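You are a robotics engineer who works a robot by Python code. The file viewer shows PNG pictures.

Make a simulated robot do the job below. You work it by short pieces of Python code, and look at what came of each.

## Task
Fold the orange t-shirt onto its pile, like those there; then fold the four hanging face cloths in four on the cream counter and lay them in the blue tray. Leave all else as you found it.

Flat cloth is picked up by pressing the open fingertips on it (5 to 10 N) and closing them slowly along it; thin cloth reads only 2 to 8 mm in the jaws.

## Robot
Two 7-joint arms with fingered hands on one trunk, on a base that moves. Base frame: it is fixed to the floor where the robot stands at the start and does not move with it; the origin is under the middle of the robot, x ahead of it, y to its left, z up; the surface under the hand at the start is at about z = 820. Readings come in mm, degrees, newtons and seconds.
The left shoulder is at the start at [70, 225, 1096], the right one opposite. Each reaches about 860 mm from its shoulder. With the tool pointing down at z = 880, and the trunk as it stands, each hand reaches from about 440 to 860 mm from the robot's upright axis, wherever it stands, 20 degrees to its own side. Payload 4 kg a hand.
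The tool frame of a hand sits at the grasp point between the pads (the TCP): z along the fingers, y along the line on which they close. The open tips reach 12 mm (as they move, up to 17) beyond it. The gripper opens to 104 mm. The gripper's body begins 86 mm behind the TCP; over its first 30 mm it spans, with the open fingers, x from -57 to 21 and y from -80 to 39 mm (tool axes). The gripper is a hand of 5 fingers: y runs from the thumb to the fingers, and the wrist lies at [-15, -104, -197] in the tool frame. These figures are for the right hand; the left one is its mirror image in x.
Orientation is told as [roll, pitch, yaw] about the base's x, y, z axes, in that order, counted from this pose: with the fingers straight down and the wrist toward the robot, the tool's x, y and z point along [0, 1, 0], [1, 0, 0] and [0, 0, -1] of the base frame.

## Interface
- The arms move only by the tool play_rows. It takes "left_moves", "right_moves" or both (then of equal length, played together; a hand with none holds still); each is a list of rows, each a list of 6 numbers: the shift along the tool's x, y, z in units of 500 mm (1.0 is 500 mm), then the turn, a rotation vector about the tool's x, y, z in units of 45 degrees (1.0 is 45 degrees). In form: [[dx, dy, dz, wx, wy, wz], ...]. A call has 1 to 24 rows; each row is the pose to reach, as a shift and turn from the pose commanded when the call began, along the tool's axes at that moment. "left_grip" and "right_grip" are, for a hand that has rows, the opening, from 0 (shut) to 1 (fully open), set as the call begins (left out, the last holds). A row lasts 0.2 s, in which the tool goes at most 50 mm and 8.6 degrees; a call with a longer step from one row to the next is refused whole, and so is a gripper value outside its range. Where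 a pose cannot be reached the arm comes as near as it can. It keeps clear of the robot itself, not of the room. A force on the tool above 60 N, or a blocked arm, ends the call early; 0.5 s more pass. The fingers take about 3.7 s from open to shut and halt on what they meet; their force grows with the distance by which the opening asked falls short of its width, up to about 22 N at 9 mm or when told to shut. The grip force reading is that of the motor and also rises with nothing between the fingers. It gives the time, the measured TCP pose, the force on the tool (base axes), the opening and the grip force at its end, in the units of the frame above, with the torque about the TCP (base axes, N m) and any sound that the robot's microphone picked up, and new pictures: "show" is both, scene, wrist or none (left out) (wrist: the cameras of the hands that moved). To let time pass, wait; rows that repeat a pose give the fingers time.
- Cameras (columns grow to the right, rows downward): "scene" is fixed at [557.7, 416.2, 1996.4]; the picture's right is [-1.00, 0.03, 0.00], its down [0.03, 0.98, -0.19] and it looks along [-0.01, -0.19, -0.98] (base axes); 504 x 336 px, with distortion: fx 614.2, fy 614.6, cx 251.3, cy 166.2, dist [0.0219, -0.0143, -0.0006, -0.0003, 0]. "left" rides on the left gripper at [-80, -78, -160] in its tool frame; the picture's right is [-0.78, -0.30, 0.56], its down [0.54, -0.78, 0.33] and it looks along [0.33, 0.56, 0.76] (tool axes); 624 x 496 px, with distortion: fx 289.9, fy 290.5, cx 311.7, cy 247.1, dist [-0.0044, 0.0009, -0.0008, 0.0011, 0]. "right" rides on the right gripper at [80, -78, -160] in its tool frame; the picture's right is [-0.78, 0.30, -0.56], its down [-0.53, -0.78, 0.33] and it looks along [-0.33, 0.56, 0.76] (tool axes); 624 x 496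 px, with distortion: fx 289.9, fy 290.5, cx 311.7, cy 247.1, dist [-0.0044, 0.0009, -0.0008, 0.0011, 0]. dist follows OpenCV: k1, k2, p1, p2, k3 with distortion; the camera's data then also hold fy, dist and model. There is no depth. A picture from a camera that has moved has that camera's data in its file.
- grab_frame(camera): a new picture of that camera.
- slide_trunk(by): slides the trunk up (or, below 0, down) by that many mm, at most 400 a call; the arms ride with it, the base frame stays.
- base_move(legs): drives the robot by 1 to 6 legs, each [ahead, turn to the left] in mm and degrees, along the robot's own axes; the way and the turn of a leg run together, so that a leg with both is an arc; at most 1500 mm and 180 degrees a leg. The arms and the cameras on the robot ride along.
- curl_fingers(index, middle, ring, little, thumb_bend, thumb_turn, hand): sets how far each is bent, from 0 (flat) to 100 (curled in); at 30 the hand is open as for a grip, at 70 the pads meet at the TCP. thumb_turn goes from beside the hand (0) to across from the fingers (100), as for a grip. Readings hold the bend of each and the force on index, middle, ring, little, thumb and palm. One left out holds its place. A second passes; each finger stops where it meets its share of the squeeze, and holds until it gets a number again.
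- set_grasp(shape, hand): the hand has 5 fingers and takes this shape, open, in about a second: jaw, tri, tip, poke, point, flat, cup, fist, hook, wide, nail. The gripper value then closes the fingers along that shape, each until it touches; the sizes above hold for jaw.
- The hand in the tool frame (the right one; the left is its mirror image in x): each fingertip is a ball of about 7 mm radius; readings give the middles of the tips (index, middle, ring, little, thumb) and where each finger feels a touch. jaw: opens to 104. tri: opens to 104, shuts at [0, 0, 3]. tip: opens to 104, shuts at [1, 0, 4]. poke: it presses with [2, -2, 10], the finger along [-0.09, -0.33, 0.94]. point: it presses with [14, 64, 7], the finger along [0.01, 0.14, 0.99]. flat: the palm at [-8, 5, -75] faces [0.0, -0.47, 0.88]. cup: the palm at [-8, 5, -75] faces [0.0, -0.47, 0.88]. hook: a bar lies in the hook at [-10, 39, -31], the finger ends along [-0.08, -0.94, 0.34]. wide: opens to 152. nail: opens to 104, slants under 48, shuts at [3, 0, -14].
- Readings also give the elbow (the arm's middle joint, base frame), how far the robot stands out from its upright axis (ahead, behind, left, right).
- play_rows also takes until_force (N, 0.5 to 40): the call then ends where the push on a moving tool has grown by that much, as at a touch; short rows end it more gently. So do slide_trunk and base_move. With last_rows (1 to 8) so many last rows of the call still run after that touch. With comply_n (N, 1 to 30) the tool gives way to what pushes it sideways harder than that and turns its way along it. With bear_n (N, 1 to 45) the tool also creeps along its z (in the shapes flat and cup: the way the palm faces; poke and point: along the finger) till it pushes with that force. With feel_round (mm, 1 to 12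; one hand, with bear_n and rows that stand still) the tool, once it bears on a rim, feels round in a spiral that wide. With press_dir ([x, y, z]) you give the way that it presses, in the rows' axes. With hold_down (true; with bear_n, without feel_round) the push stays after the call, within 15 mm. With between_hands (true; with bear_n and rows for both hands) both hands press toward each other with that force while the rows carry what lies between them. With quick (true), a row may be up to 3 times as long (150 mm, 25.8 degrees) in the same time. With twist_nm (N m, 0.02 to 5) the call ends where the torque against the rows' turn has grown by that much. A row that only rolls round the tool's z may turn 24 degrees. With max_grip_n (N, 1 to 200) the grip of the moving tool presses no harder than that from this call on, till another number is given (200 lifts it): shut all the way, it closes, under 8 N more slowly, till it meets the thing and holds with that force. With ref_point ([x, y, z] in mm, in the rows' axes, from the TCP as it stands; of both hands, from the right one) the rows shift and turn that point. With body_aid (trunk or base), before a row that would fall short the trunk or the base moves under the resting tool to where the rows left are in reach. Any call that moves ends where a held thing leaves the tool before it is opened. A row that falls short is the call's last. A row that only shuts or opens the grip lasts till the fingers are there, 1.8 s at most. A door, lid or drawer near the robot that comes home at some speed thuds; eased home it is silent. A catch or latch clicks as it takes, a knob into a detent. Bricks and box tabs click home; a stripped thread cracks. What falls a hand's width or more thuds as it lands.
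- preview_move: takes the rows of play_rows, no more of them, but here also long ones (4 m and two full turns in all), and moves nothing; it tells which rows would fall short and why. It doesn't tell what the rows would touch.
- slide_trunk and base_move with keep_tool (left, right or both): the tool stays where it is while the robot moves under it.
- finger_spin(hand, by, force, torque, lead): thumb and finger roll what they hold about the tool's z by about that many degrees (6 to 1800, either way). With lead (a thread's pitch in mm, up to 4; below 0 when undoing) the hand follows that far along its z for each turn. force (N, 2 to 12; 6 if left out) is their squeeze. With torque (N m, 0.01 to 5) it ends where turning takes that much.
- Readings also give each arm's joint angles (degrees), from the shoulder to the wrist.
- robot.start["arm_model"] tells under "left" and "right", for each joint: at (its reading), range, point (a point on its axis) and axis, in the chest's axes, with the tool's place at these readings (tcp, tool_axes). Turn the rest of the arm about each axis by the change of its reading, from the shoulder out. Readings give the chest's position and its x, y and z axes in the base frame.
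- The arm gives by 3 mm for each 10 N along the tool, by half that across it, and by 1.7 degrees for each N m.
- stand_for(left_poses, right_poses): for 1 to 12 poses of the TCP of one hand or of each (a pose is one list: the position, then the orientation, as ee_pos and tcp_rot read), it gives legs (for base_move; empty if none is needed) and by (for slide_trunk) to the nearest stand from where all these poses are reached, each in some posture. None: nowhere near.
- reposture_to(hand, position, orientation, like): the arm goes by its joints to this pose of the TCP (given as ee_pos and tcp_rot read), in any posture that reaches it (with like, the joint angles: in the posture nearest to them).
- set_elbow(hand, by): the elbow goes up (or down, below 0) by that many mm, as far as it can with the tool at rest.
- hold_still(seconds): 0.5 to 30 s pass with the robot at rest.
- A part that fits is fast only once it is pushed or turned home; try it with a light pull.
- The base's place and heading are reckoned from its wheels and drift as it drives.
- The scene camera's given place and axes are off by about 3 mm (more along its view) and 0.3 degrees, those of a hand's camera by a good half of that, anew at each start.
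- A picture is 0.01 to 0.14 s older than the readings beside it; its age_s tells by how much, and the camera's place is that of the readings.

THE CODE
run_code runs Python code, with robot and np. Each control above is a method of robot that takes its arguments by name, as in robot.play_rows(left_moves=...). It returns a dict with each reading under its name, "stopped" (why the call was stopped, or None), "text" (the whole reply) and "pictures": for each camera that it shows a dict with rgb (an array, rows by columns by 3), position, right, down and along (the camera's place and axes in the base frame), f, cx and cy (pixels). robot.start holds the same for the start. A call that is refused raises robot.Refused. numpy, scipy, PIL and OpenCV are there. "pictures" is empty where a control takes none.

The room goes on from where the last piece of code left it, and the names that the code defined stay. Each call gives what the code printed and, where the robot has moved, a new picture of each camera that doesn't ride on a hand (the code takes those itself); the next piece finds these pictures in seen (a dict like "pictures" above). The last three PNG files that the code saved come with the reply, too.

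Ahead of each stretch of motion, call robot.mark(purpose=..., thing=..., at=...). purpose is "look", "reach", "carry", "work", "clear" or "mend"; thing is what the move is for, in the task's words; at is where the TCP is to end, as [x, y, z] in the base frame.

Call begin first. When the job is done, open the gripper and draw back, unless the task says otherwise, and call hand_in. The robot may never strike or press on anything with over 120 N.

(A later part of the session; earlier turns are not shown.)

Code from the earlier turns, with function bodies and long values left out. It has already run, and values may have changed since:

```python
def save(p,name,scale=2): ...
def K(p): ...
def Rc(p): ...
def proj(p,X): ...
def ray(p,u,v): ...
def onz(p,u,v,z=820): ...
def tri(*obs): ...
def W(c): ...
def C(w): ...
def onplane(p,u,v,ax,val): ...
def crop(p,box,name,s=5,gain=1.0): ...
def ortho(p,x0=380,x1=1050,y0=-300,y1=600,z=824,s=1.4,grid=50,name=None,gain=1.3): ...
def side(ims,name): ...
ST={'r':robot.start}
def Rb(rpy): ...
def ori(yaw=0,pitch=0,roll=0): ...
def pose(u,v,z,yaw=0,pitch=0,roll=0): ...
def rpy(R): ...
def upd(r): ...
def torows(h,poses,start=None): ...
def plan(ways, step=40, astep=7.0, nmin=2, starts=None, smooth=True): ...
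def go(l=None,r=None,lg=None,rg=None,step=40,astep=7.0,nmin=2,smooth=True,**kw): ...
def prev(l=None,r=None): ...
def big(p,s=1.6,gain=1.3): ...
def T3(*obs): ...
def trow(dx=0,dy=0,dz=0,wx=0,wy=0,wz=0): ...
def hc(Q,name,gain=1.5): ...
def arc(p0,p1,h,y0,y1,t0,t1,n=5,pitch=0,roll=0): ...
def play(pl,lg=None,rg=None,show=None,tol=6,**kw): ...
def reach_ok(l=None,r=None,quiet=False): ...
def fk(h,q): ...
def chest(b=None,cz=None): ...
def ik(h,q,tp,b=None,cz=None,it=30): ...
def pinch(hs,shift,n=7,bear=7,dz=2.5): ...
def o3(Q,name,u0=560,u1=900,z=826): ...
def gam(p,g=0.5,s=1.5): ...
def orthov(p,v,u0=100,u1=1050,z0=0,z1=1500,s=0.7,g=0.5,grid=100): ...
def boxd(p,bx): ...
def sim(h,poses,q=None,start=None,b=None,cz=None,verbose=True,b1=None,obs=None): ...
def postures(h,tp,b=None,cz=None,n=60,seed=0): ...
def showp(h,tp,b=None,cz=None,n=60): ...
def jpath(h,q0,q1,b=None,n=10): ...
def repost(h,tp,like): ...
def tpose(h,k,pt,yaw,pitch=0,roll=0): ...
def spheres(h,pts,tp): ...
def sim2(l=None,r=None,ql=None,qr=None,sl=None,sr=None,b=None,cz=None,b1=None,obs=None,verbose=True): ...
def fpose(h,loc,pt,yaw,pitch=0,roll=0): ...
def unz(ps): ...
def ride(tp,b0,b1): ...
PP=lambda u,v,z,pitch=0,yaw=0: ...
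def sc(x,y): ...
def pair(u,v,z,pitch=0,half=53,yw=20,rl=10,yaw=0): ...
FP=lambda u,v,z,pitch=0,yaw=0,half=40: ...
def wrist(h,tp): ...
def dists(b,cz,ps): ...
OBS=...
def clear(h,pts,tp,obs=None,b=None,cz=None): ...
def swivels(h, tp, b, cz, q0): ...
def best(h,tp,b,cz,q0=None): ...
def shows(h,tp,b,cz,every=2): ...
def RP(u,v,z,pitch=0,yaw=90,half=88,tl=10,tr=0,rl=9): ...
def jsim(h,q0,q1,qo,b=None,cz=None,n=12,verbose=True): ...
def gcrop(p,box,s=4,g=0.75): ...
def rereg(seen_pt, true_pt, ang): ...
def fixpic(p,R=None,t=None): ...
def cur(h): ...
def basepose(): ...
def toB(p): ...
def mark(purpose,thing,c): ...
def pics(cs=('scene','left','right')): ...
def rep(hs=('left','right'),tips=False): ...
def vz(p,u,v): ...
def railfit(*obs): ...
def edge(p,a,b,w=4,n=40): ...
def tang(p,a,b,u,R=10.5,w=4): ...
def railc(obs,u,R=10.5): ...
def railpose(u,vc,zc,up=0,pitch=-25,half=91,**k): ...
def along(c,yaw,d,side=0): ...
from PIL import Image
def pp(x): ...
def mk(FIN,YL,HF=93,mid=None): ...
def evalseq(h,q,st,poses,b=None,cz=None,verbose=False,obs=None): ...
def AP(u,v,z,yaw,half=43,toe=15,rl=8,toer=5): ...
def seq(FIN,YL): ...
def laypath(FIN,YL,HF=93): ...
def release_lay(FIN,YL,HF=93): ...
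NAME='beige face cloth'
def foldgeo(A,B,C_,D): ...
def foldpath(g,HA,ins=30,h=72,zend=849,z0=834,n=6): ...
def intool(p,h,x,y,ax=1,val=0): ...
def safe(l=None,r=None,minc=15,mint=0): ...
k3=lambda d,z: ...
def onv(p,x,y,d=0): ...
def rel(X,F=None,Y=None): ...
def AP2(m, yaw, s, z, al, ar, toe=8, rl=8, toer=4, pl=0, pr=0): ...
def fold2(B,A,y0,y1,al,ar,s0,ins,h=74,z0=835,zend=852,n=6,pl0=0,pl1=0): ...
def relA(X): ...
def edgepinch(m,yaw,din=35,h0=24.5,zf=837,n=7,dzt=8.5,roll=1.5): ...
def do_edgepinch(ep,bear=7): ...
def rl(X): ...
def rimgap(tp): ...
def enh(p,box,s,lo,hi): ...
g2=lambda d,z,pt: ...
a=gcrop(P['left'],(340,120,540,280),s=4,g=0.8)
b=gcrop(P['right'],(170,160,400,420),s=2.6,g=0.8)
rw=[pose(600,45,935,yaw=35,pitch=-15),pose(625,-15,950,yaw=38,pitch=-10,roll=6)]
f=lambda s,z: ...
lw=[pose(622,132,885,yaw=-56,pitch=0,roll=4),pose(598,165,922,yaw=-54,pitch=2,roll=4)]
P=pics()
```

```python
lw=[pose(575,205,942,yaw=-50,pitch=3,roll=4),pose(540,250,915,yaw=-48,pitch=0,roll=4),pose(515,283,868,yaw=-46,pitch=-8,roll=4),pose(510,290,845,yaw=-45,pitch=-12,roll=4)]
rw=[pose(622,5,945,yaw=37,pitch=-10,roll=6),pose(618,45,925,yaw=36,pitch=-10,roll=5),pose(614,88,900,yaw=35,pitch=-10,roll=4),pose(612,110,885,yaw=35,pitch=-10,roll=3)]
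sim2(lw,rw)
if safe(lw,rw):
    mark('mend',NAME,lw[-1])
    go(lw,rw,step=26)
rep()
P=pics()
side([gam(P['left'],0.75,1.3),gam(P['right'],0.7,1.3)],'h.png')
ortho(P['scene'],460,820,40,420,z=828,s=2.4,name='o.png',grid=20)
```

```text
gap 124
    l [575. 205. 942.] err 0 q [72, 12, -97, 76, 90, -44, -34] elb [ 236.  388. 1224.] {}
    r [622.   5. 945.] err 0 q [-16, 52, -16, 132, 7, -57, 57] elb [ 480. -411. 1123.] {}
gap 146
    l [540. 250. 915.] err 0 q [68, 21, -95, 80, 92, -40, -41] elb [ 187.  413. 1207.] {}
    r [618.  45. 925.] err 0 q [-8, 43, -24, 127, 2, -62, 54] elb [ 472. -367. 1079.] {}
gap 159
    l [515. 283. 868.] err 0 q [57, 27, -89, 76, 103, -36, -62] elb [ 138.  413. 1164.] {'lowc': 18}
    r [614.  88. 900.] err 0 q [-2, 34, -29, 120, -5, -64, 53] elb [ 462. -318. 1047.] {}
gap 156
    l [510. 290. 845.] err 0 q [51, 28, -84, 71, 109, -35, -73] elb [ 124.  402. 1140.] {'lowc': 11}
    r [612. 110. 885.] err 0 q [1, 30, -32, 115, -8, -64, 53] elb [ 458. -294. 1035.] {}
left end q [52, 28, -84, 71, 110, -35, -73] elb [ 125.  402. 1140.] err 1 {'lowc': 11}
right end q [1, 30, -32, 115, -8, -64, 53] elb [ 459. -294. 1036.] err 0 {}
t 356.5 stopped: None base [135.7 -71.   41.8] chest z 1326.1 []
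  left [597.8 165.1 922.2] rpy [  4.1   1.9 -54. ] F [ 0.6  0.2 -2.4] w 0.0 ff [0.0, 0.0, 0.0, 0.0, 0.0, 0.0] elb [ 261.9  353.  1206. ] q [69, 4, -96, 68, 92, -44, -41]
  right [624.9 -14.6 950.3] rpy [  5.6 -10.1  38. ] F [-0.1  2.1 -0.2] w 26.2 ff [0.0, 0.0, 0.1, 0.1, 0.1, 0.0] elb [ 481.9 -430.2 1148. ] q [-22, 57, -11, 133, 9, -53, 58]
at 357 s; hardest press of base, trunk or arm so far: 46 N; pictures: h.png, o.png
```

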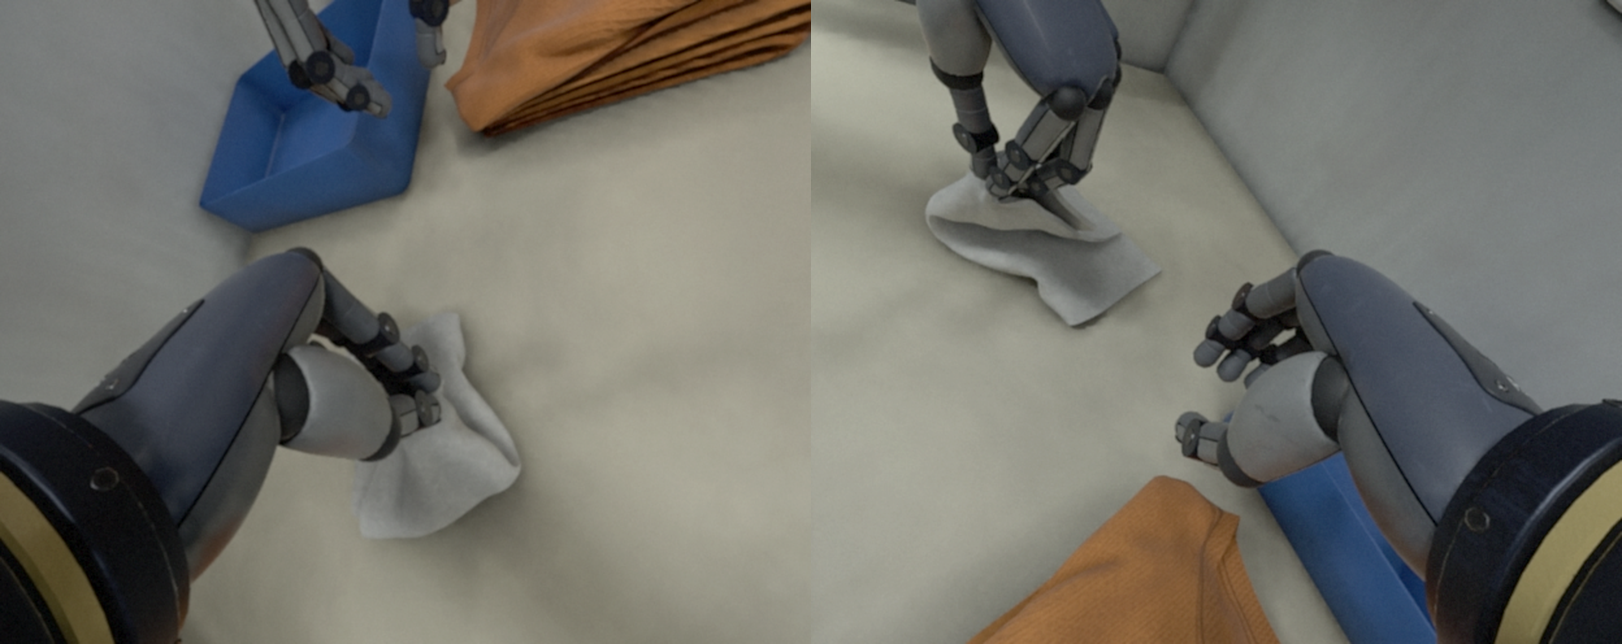

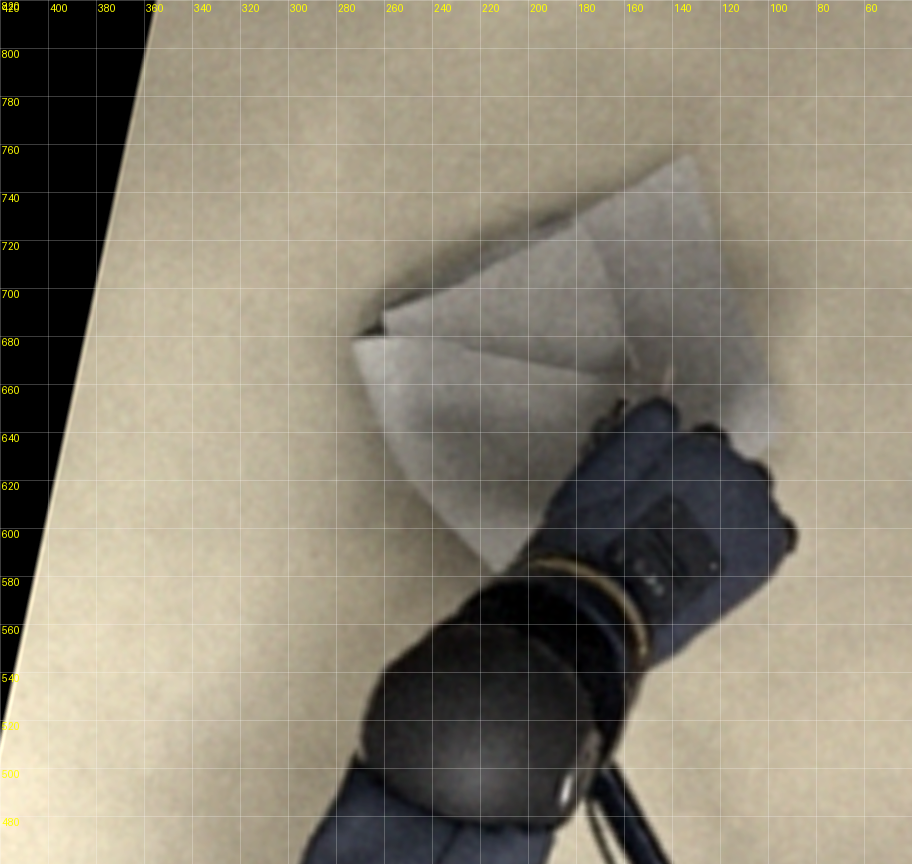

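```python
import inspect
P=pics()
print(P.keys())
rep(['left','right'],True)
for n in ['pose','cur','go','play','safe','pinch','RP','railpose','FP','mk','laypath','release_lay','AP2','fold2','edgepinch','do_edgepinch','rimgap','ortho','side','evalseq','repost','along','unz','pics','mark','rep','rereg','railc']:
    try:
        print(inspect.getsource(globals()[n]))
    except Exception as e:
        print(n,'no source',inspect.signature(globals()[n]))
print(OBS)
```

```text
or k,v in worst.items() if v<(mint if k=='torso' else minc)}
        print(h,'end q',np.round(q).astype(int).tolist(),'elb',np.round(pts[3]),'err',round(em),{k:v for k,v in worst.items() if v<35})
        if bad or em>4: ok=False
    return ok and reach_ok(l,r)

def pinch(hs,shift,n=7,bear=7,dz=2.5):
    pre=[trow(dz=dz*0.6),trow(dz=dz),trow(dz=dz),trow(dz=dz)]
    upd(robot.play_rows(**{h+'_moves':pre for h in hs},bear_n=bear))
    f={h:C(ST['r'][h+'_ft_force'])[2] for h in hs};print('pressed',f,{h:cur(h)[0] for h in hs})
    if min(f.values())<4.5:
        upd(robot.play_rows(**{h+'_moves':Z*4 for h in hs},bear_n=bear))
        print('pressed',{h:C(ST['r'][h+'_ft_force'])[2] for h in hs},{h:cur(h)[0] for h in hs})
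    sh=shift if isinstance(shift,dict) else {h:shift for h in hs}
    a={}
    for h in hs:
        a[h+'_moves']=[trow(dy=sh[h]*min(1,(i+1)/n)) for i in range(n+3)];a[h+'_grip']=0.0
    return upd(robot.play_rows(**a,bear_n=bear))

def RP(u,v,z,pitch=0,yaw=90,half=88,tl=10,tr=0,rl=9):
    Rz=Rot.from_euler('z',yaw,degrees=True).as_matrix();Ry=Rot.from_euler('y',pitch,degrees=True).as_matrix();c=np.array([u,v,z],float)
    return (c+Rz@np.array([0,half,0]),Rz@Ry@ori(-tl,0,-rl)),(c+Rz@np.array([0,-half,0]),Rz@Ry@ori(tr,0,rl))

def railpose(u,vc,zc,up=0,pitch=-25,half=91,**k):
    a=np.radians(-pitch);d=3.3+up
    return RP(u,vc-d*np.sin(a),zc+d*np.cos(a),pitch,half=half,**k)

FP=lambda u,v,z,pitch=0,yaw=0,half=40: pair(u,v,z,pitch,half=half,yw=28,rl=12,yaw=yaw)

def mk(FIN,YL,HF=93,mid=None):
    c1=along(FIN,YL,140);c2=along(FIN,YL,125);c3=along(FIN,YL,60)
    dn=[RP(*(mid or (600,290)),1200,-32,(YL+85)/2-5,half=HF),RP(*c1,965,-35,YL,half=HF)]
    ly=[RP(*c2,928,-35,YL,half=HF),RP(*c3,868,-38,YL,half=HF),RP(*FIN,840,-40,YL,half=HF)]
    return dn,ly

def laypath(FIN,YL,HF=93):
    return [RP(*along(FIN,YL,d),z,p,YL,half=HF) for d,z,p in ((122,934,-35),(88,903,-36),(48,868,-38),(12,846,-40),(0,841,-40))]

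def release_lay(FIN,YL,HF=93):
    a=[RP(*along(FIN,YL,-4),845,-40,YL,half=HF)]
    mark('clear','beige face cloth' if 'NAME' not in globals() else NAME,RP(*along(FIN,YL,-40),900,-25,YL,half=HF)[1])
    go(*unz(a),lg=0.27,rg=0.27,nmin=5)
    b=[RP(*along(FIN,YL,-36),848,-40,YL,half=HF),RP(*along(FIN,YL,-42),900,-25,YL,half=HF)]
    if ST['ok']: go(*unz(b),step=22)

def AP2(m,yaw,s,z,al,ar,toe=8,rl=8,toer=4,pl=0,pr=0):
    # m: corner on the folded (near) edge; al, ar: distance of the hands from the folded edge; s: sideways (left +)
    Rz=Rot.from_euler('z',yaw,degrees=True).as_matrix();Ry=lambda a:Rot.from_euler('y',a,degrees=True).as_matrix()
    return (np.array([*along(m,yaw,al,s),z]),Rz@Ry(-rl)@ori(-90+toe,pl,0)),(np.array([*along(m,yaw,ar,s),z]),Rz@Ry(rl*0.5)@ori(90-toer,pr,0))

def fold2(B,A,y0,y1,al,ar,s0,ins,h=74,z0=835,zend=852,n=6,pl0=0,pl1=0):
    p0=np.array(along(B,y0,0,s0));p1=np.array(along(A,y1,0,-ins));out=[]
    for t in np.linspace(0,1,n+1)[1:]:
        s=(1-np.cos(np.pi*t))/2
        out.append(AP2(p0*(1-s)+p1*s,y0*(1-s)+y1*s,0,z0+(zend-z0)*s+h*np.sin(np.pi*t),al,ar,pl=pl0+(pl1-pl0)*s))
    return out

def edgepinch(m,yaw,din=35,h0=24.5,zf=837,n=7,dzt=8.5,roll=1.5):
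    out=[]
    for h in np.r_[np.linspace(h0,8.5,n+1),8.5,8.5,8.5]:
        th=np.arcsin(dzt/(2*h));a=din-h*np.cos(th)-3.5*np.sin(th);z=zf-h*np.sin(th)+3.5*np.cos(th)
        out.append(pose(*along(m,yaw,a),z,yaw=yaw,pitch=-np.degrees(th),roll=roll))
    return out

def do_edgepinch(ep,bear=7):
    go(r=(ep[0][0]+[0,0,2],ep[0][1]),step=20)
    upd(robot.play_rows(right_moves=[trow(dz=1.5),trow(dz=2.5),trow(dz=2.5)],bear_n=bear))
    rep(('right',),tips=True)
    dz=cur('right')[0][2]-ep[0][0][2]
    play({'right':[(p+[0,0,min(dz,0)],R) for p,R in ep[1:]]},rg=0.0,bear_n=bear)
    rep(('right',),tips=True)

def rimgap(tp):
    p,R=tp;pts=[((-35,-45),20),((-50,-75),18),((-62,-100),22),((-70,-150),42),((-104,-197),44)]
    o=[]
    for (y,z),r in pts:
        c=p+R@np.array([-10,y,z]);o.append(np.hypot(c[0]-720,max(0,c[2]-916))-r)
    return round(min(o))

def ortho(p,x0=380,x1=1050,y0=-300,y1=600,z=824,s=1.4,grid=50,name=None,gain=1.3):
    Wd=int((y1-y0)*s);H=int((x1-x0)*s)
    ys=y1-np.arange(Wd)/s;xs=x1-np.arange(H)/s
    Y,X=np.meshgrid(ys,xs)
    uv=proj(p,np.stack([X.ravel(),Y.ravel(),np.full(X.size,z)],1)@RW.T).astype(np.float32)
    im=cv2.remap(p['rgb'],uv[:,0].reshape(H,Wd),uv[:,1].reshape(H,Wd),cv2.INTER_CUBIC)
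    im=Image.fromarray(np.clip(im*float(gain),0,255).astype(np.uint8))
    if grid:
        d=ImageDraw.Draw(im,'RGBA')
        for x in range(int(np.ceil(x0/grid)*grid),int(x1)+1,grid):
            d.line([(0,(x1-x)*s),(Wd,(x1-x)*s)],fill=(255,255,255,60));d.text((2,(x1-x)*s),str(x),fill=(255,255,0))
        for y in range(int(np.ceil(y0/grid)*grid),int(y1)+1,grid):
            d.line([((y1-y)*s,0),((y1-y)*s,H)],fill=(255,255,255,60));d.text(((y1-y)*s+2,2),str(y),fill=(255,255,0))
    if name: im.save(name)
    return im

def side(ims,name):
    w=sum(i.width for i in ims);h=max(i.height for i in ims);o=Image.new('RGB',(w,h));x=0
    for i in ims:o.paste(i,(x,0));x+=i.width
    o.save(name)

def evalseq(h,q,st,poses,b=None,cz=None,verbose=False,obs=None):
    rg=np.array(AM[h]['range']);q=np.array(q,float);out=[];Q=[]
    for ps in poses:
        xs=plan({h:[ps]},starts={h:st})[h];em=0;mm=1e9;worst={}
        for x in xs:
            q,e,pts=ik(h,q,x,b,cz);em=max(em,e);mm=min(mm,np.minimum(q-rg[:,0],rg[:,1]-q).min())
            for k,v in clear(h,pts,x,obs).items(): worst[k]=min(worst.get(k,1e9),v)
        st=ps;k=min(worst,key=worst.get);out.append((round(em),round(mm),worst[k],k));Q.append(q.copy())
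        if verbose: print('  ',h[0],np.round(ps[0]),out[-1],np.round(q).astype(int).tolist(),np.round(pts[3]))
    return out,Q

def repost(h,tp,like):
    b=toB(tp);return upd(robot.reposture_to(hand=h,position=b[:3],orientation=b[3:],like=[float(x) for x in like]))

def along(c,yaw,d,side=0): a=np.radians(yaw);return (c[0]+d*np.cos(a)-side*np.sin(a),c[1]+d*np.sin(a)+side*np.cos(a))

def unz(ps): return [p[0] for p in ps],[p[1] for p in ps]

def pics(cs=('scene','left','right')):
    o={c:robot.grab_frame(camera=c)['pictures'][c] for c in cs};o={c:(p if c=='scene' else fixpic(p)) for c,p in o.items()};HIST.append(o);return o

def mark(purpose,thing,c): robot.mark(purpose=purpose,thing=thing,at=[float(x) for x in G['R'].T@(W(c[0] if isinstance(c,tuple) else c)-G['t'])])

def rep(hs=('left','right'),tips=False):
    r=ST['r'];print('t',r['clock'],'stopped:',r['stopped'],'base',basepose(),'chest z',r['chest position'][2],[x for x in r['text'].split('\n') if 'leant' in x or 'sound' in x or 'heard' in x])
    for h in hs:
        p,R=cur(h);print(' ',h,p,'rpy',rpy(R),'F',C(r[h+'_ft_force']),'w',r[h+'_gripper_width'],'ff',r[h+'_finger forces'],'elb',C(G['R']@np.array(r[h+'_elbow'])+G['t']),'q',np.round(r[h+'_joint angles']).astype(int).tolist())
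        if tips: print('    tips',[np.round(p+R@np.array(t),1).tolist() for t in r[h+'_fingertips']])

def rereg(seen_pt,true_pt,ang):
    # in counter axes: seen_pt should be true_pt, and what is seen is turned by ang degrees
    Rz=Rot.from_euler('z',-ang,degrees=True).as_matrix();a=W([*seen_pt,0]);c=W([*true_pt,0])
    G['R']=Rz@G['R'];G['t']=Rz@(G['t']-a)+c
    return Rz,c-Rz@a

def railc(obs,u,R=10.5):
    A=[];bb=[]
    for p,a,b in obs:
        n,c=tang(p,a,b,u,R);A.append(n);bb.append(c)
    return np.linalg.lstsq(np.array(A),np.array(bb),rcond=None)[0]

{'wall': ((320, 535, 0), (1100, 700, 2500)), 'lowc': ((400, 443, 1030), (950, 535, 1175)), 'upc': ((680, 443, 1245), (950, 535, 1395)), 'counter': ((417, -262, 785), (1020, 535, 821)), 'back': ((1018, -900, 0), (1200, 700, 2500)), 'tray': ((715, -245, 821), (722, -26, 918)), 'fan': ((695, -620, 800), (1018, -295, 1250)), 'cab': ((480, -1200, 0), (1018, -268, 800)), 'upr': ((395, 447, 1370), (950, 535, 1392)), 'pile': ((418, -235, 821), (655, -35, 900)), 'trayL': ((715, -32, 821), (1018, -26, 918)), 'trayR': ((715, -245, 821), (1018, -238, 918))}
at 357 s; hardest press of base, trunk or arm so far: 46 N; pictures: none, as the robot has not moved
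```

```python
rep(['left','right'],True)
ortho(P['scene'],420,900,-60,520,z=826,s=1.6,name='o.png')
side([Image.fromarray(P['left']['rgb']),Image.fromarray(P['right']['rgb'])],'h.png')
Image.fromarray(P['scene']['rgb']).resize((1008,672),Image.LANCZOS).save('s.png')
print([(np.round(p[0]),rpy(p[1])) for p in lw]);print([(np.round(p[0]),rpy(p[1])) for p in rw])
```

```text
t 356.5 stopped: None base [135.7 -71.   41.8] chest z 1326.1 []
  left [597.8 165.1 922.2] rpy [  4.1   1.9 -54. ] F [ 0.6  0.2 -2.4] w 0.0 ff [0.0, 0.0, 0.0, 0.0, 0.0, 0.0] elb [ 261.9  353.  1206. ] q [69, 4, -96, 68, 92, -44, -41]
    tips [[594.8, 158.7, 917.5], [608.8, 167.0, 918.1], [620.7, 181.8, 923.5], [633.1, 187.3, 936.6], [591.6, 173.9, 918.4]]
  right [624.9 -14.6 950.3] rpy [  5.6 -10.1  38. ] F [-0.1  2.1 -0.2] w 26.2 ff [0.0, 0.0, 0.1, 0.1, 0.1, 0.0] elb [ 481.9 -430.2 1148. ] q [-22, 57, -11, 133, 9, -53, 58]
    tips [[636.3, 2.5, 950.4], [646.3, -11.2, 948.7], [658.7, -23.9, 950.8], [667.2, -36.8, 962.3], [609.7, -25.6, 943.8]]
[(array([575., 205., 942.]), array([  4.,   3., -50.])), (array([540., 250., 915.]), array([  4.,   0., -48.])), (array([515., 283., 868.]), array([  4.,  -8., -46.])), (array([510., 290., 845.]), array([  4., -12., -45.]))]
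[(array([622.,   5., 945.]), array([  6., -10.,  37.])), (array([618.,  45., 925.]), array([  5., -10.,  36.])), (array([614.,  88., 900.]), array([  4., -10.,  35.])), (array([612., 110., 885.]), array([  3., -10.,  35.]))]
at 357 s; hardest press of base, trunk or arm so far: 46 N; pictures: o.png, h.png, s.png
```

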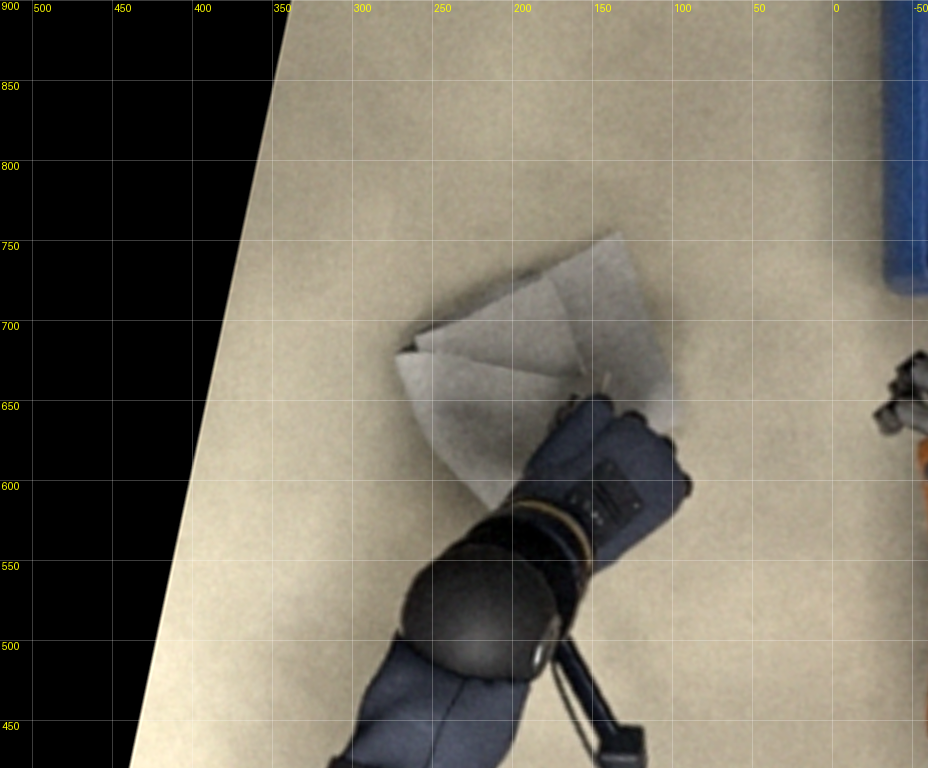

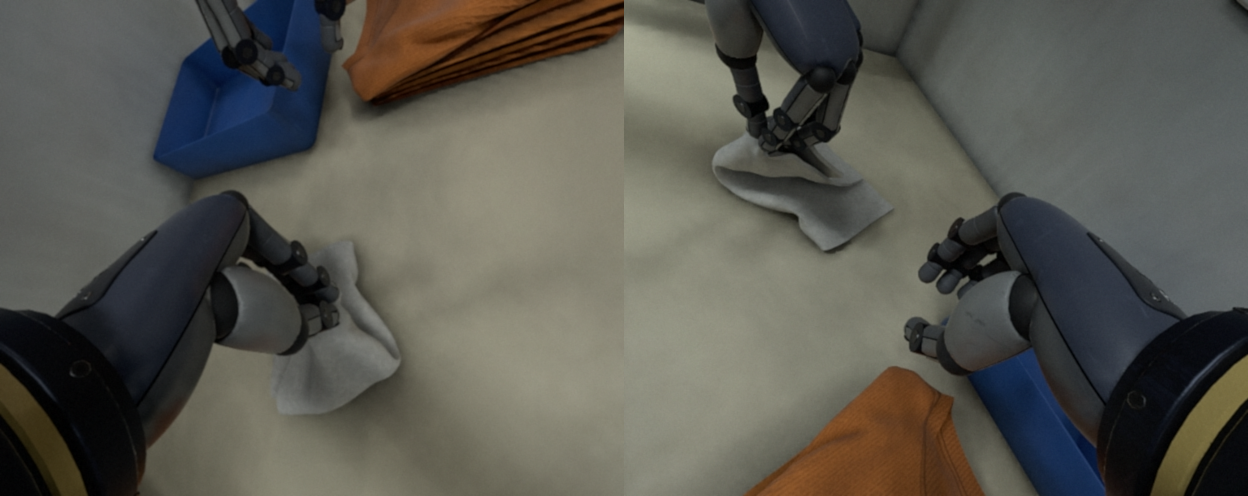

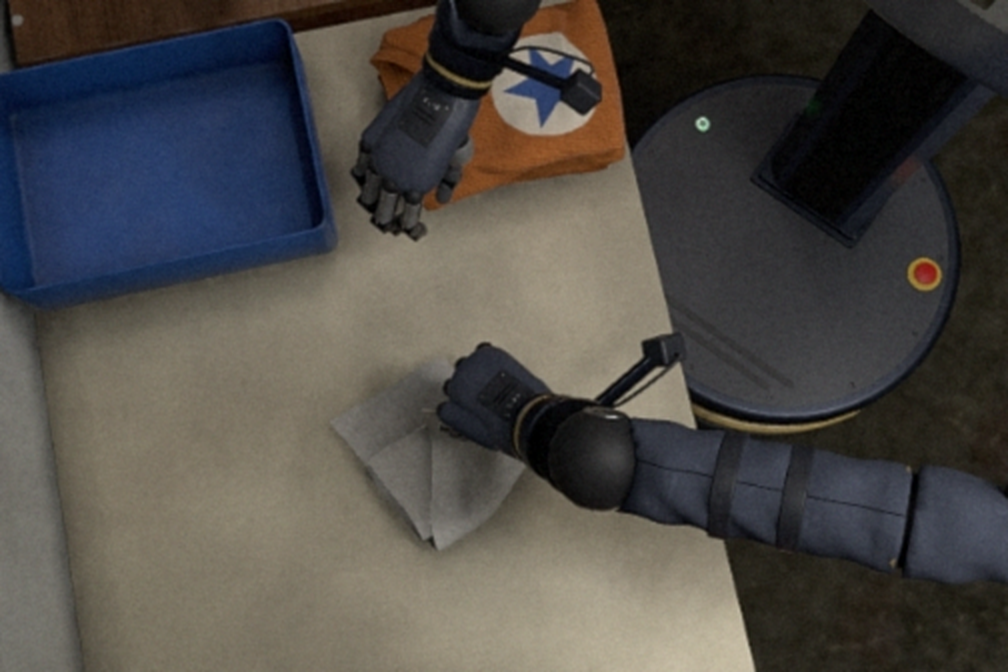

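```python
lw=[pose(575,205,942,-50,3,4),pose(540,250,915,-47,3,4),pose(515,283,868,-43,3,4),pose(510,290,847,-40,2,4)]
if safe(lw,rw):
    mark('mend','beige face cloth',lw[-1])
    go(lw,rw,step=30)
    rep(tips=True)
P=pics()
ortho(P['scene'],420,900,-60,520,z=826,s=1.6,name='o.png')
side([gam(P['left']['rgb']) if False else Image.fromarray(P['left']['rgb']),Image.fromarray(P['right']['rgb'])],'h.png')
```

```text
left end q [63, 24, -98, 76, 88, -33, -38] elb [ 162.  413. 1182.] err 0 {}
right end q [1, 30, -32, 115, -8, -64, 53] elb [ 459. -294. 1036.] err 0 {}
t 358.8 stopped: None base [135.6 -70.9  41.8] chest z 1327.1 []
  left [510.1 290.4 847.1] rpy [  4.    2.3 -40.2] F [ 0.4 -1.6  2.9] w 0.0 ff [0.1, 0.1, 0.0, 0.1, 0.0, 0.0] elb [ 163.4  411.3 1183. ] q [63, 24, -99, 75, 89, -34, -39]
    tips [[507.3, 284.5, 842.5], [520.3, 294.8, 843.0], [528.2, 312.0, 849.1], [539.1, 320.3, 861.4], [501.9, 297.4, 843.3]]
  right [610.9 109.9 885.4] rpy [ 3.1 -9.5 35.3] F [-0.2  0.2  0.3] w 26.2 ff [0.0, 0.0, 0.0, 0.0, 0.0, 0.0] elb [ 456.6 -293.2 1036. ] q [1, 30, -32, 115, -7, -64, 52]
    tips [[623.3, 126.3, 885.1], [632.5, 112.1, 884.0], [644.1, 98.8, 886.9], [651.7, 85.9, 899.1], [595.2, 99.5, 879.0]]
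at 359 s; hardest press of base, trunk or arm so far: 46 N; pictures: scene, o.png, h.png
```

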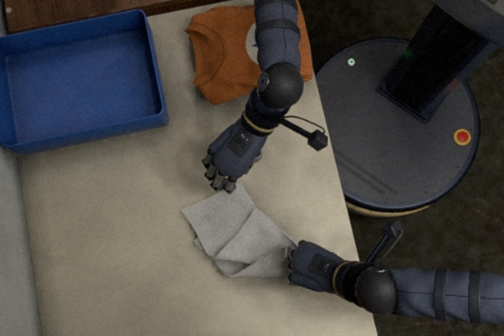

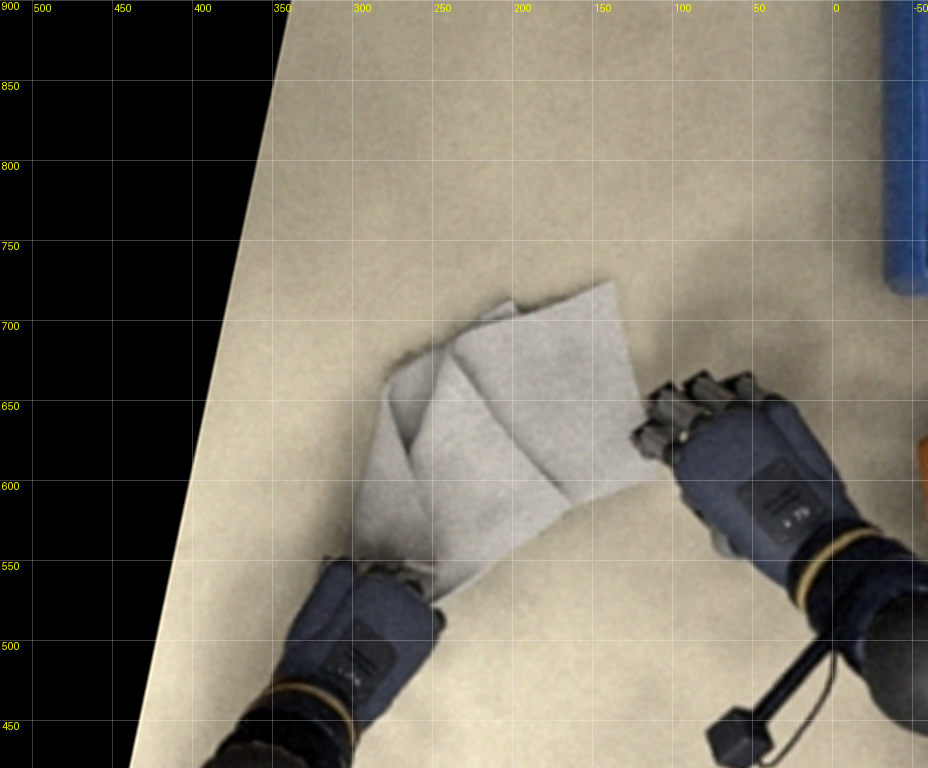

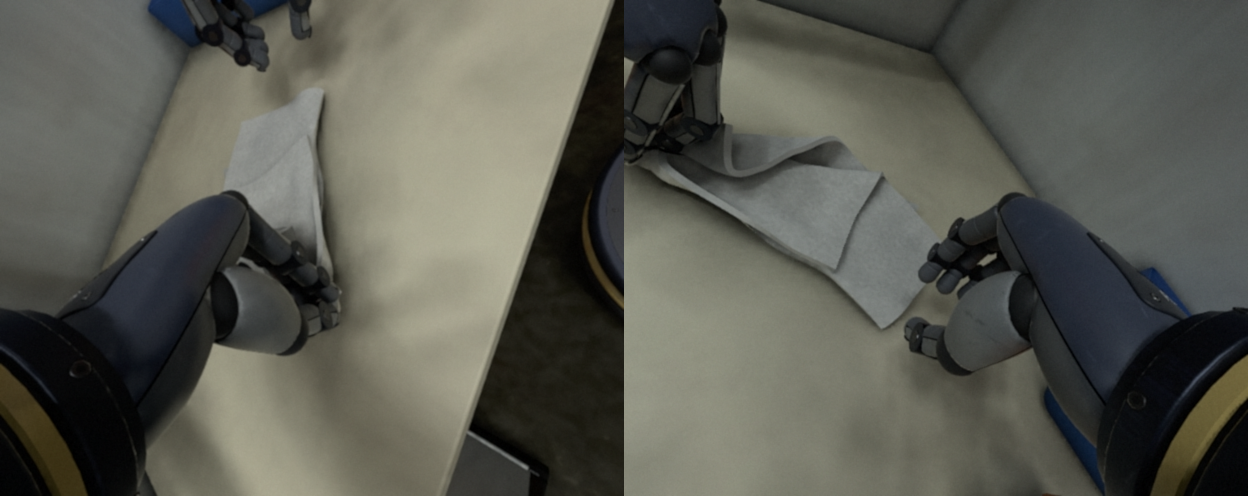

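```python
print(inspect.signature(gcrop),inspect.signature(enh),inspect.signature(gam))
a=ortho(P['scene'],480,760,70,350,z=828,s=3.2,grid=50,gain=1.2)
b=ortho(P['right'],480,760,70,350,z=828,s=3.2,grid=50,gain=1.7)
side([a,b],'o.png')
im=Image.fromarray(np.clip(P['right']['rgb']*1.6,0,255).astype(np.uint8)).crop((0,90,350,350)).resize((1400,1040),Image.LANCZOS);im.save('r.png')
im=Image.fromarray(np.clip(P['left']['rgb']*1.5,0,255).astype(np.uint8)).crop((180,60,400,360)).resize((880,1200),Image.LANCZOS);im.save('l.png')
```

```text
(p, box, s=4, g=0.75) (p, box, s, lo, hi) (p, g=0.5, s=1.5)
at 359 s; hardest press of base, trunk or arm so far: 46 N; pictures: o.png, r.png, l.png
```

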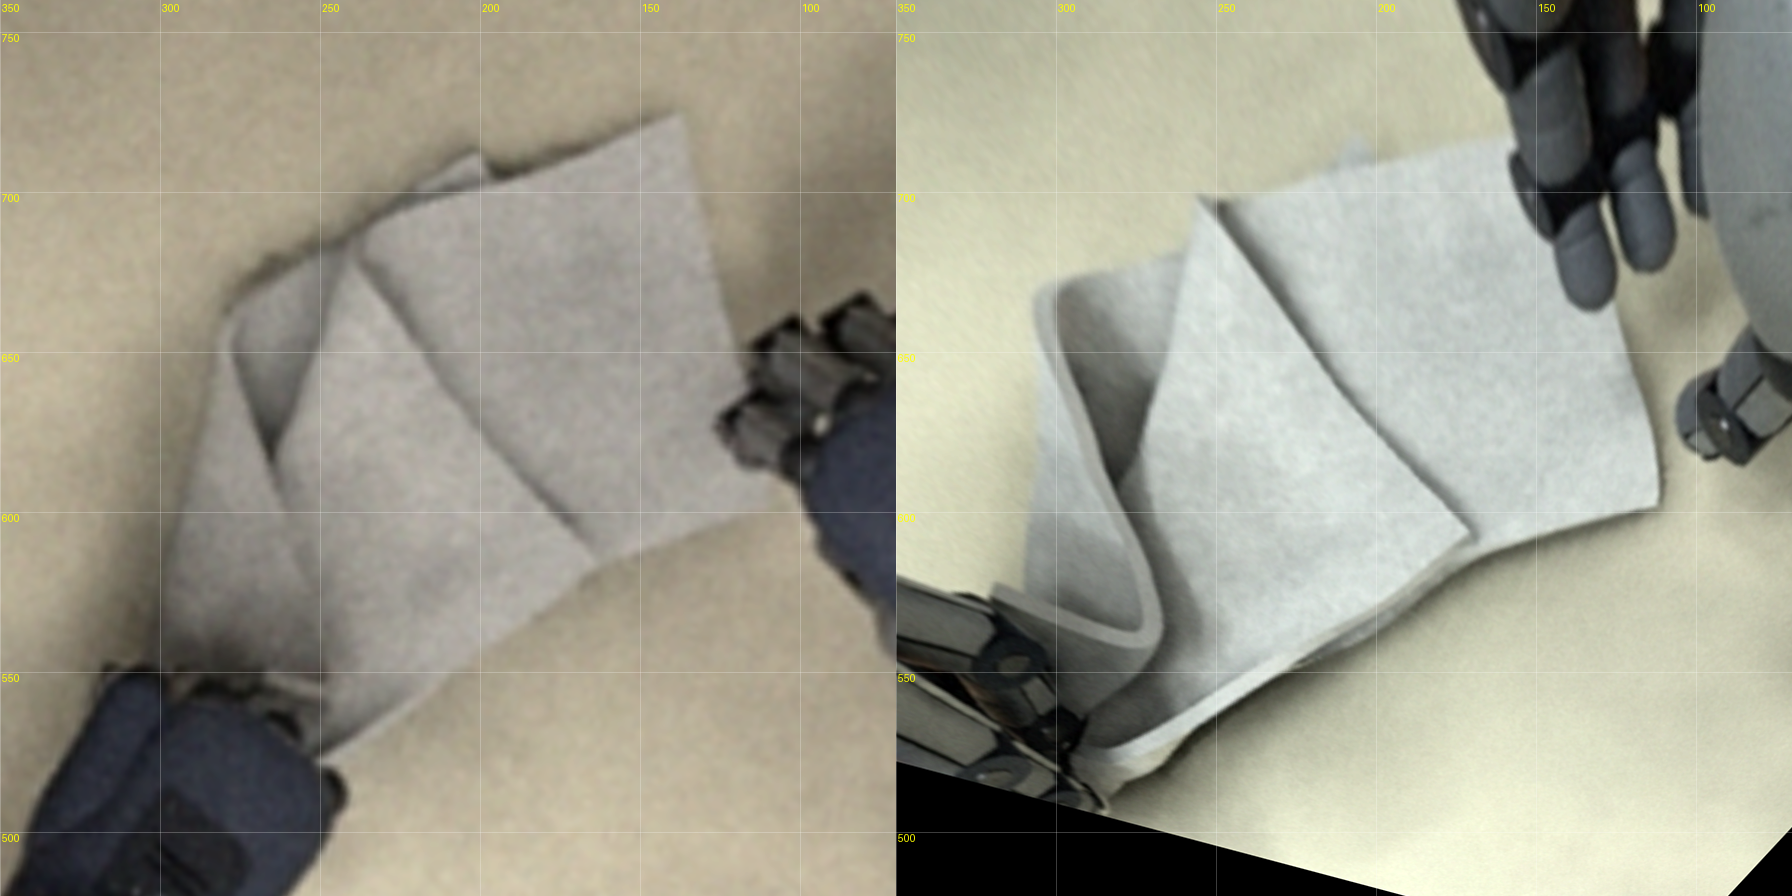

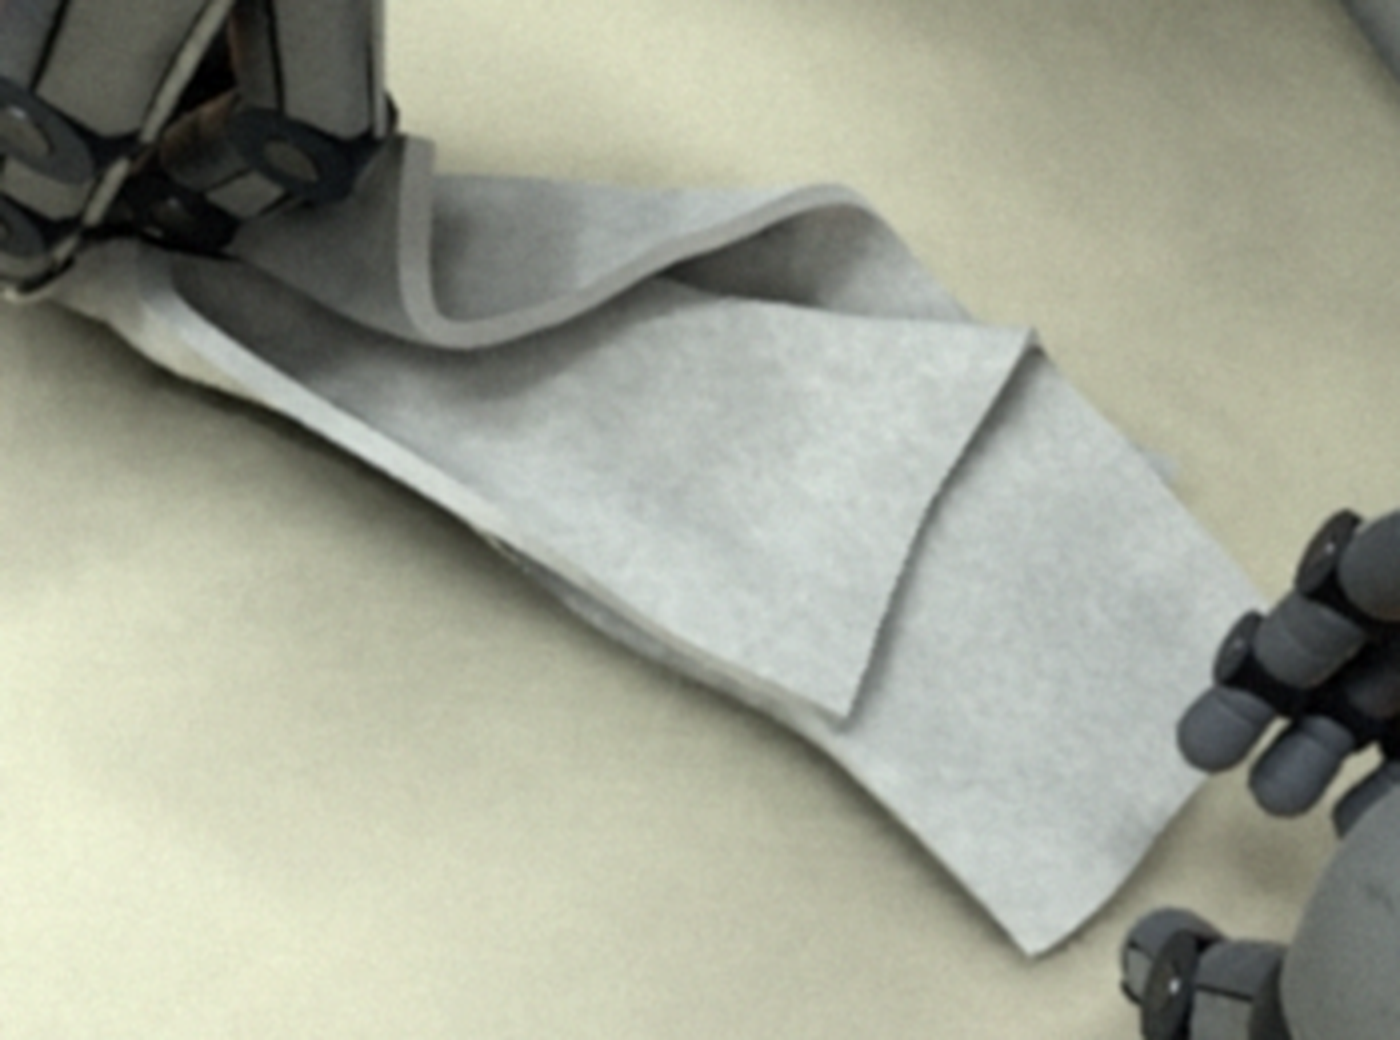

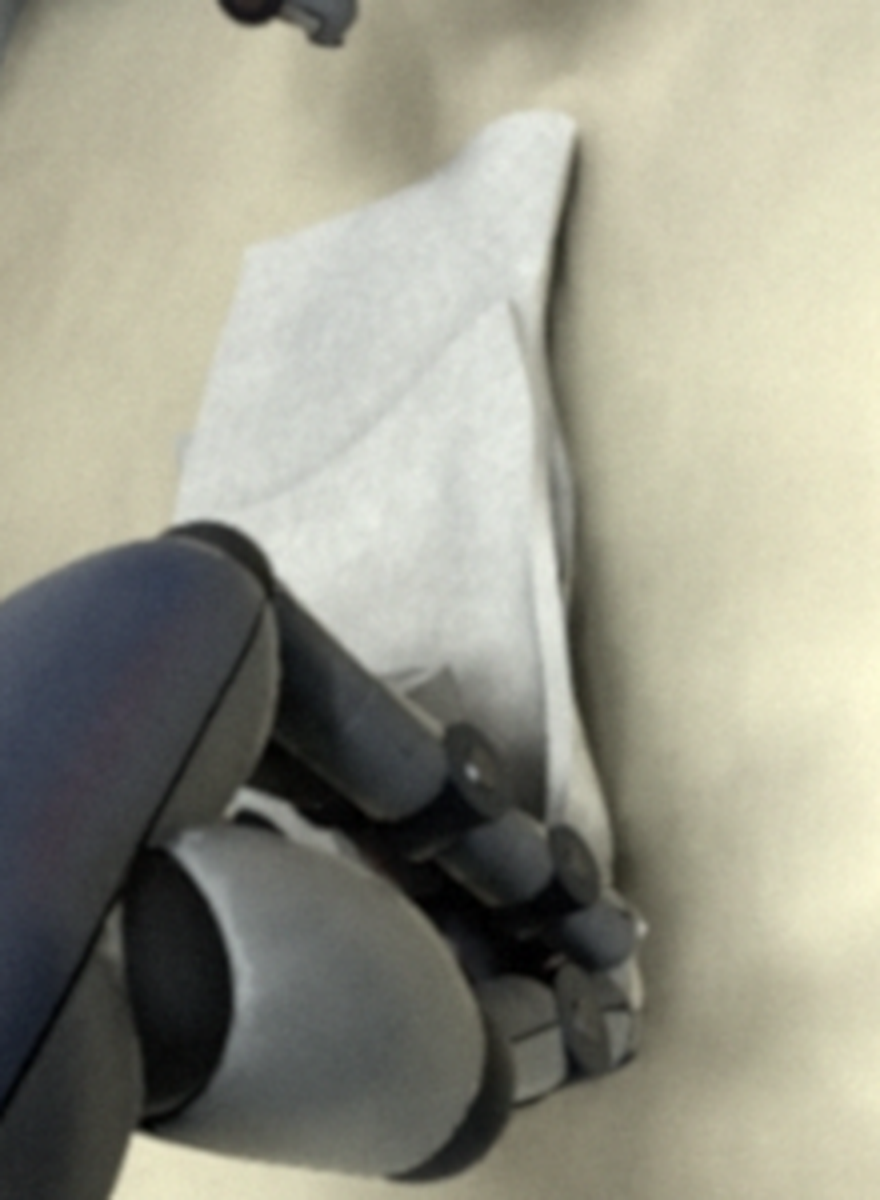

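```python
ep=edgepinch((596,133),19,din=23,h0=20,zf=832.5,n=5,dzt=4.0,roll=4)
for p in ep[::2]: print(np.round(p[0],1),rpy(p[1]))
if safe(r=[(ep[0][0]+[0,0,14],ep[0][1]),ep[0]]):
    mark('mend','beige face cloth',ep[-1])
    go(r=[(ep[0][0]+[0,0,22],ep[0][1]),(ep[0][0]+[0,0,2],ep[0][1])],step=20)
    upd(robot.play_rows(right_moves=[trow(dz=1.5),trow(dz=2.5),trow(dz=2.5)],bear_n=7))
    rep(('right',),tips=True)
P=pics()
side([gcrop(P['left'],(180,40,420,280),3),gcrop(P['right'],(130,180,370,420),3)],'h.png')
```

```text
[598.6 133.9 834. ] [ 4.  -5.7 19. ]
[602.9 135.4 834. ] [ 4.  -7.5 19. ]
[607.1 136.8 833.9] [  4.  -10.7  19. ]
[609.2 137.5 833.9] [  4.  -13.6  19. ]
[609.2 137.5 833.9] [  4.  -13.6  19. ]
right end q [2, 16, -33, 103, -20, -70, 63] elb [ 413. -234. 1008.] err 1 {}
t 361.0 stopped: None base [135.6 -70.9  41.8] chest z 1326.5 []
  right [599.8 134.4 833.5] rpy [ 4.2 -6.4 18.7] F [-0.9  1.2  8.2] w 25.5 ff [0.0, 0.0, 0.0, 0.0, 0.0, 0.1] elb [ 412.6 -233.9 1008. ] q [2, 16, -33, 102, -21, -70, 64]
    tips [[616.3, 146.7, 832.2], [622.3, 130.2, 831.8], [628.6, 114.4, 833.4], [632.9, 99.9, 845.3], [581.5, 128.9, 828.2]]
at 361 s; hardest press of base, trunk or arm so far: 46 N; pictures: scene, h.png
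```

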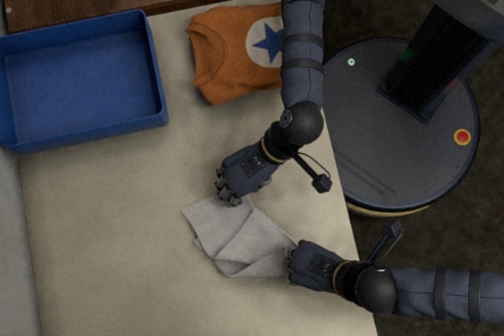

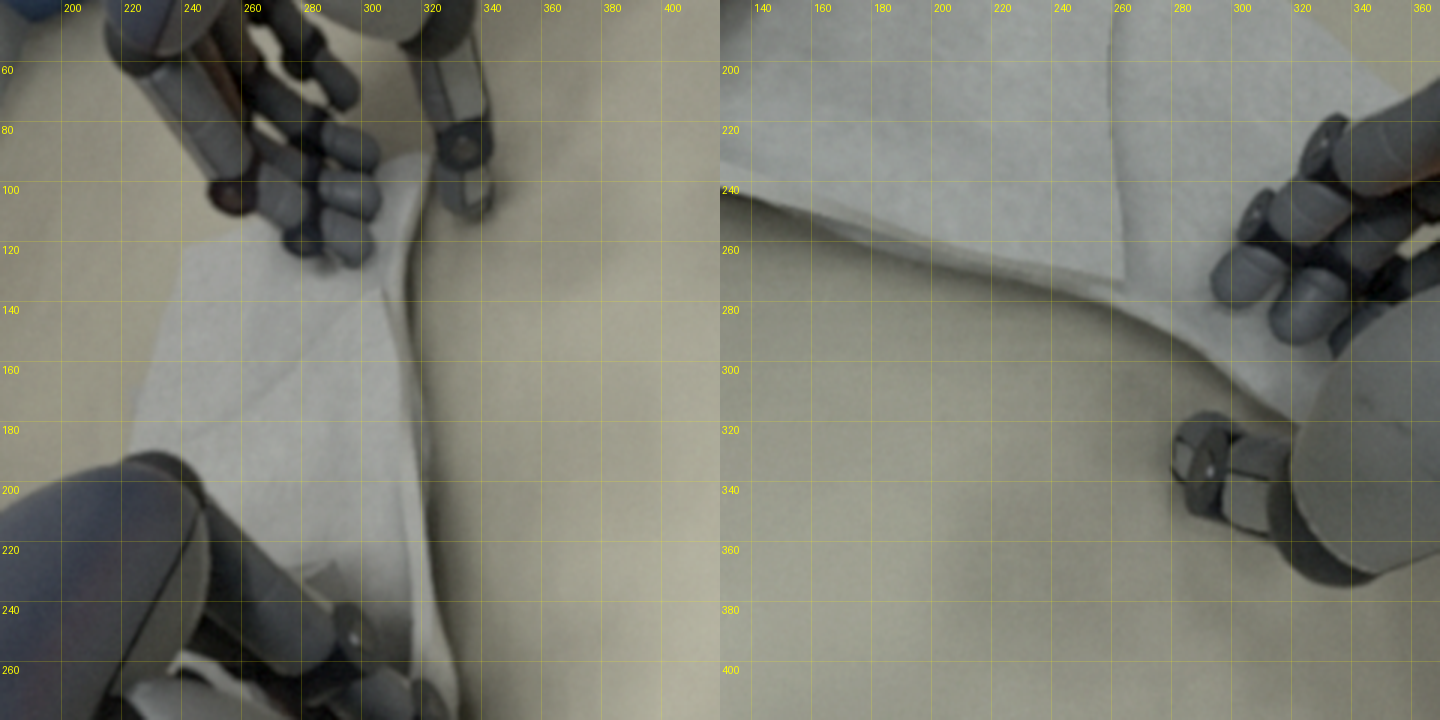

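```python
dz=cur('right')[0][2]-ep[0][0][2]
play({'right':[(p+[0,0,min(dz,0)],R) for p,R in ep[1:]]},rg=0.0,bear_n=7)
rep(tips=True)
P=pics()
side([gcrop(P['left'],(180,40,420,280),3),gcrop(P['right'],(130,180,370,420),3)],'h.png')
```

```text
t 363.1 stopped: None base [135.7 -71.   41.8] chest z 1326.4 []
  left [509.8 290.1 847.4] rpy [  4.1   2.3 -40.3] F [ 1.5 -0.9  2.3] w 0.0 ff [0.0, 0.1, 0.1, 0.0, 0.1, 0.0] elb [ 163.6  412.3 1183. ] q [63, 24, -99, 75, 89, -34, -39]
    tips [[507.0, 284.3, 842.8], [520.1, 294.6, 843.3], [528.0, 311.7, 849.4], [538.9, 320.0, 861.8], [501.7, 297.2, 843.6]]
  right [608.3 138.5 836.2] rpy [  3.9 -13.3  19.3] F [-1.   1.4  8.4] w 0.0 ff [0.1, 0.1, 0.0, 0.0, 0.1, 0.0] elb [ 407.4 -238.9 1007. ] q [1, 16, -34, 101, -29, -65, 68]
    tips [[611.9, 148.8, 832.9], [619.5, 129.7, 832.8], [616.8, 111.7, 834.4], [621.9, 97.5, 845.7], [600.2, 136.7, 831.3]]
at 363 s; hardest press of base, trunk or arm so far: 46 N; pictures: scene, h.png
```

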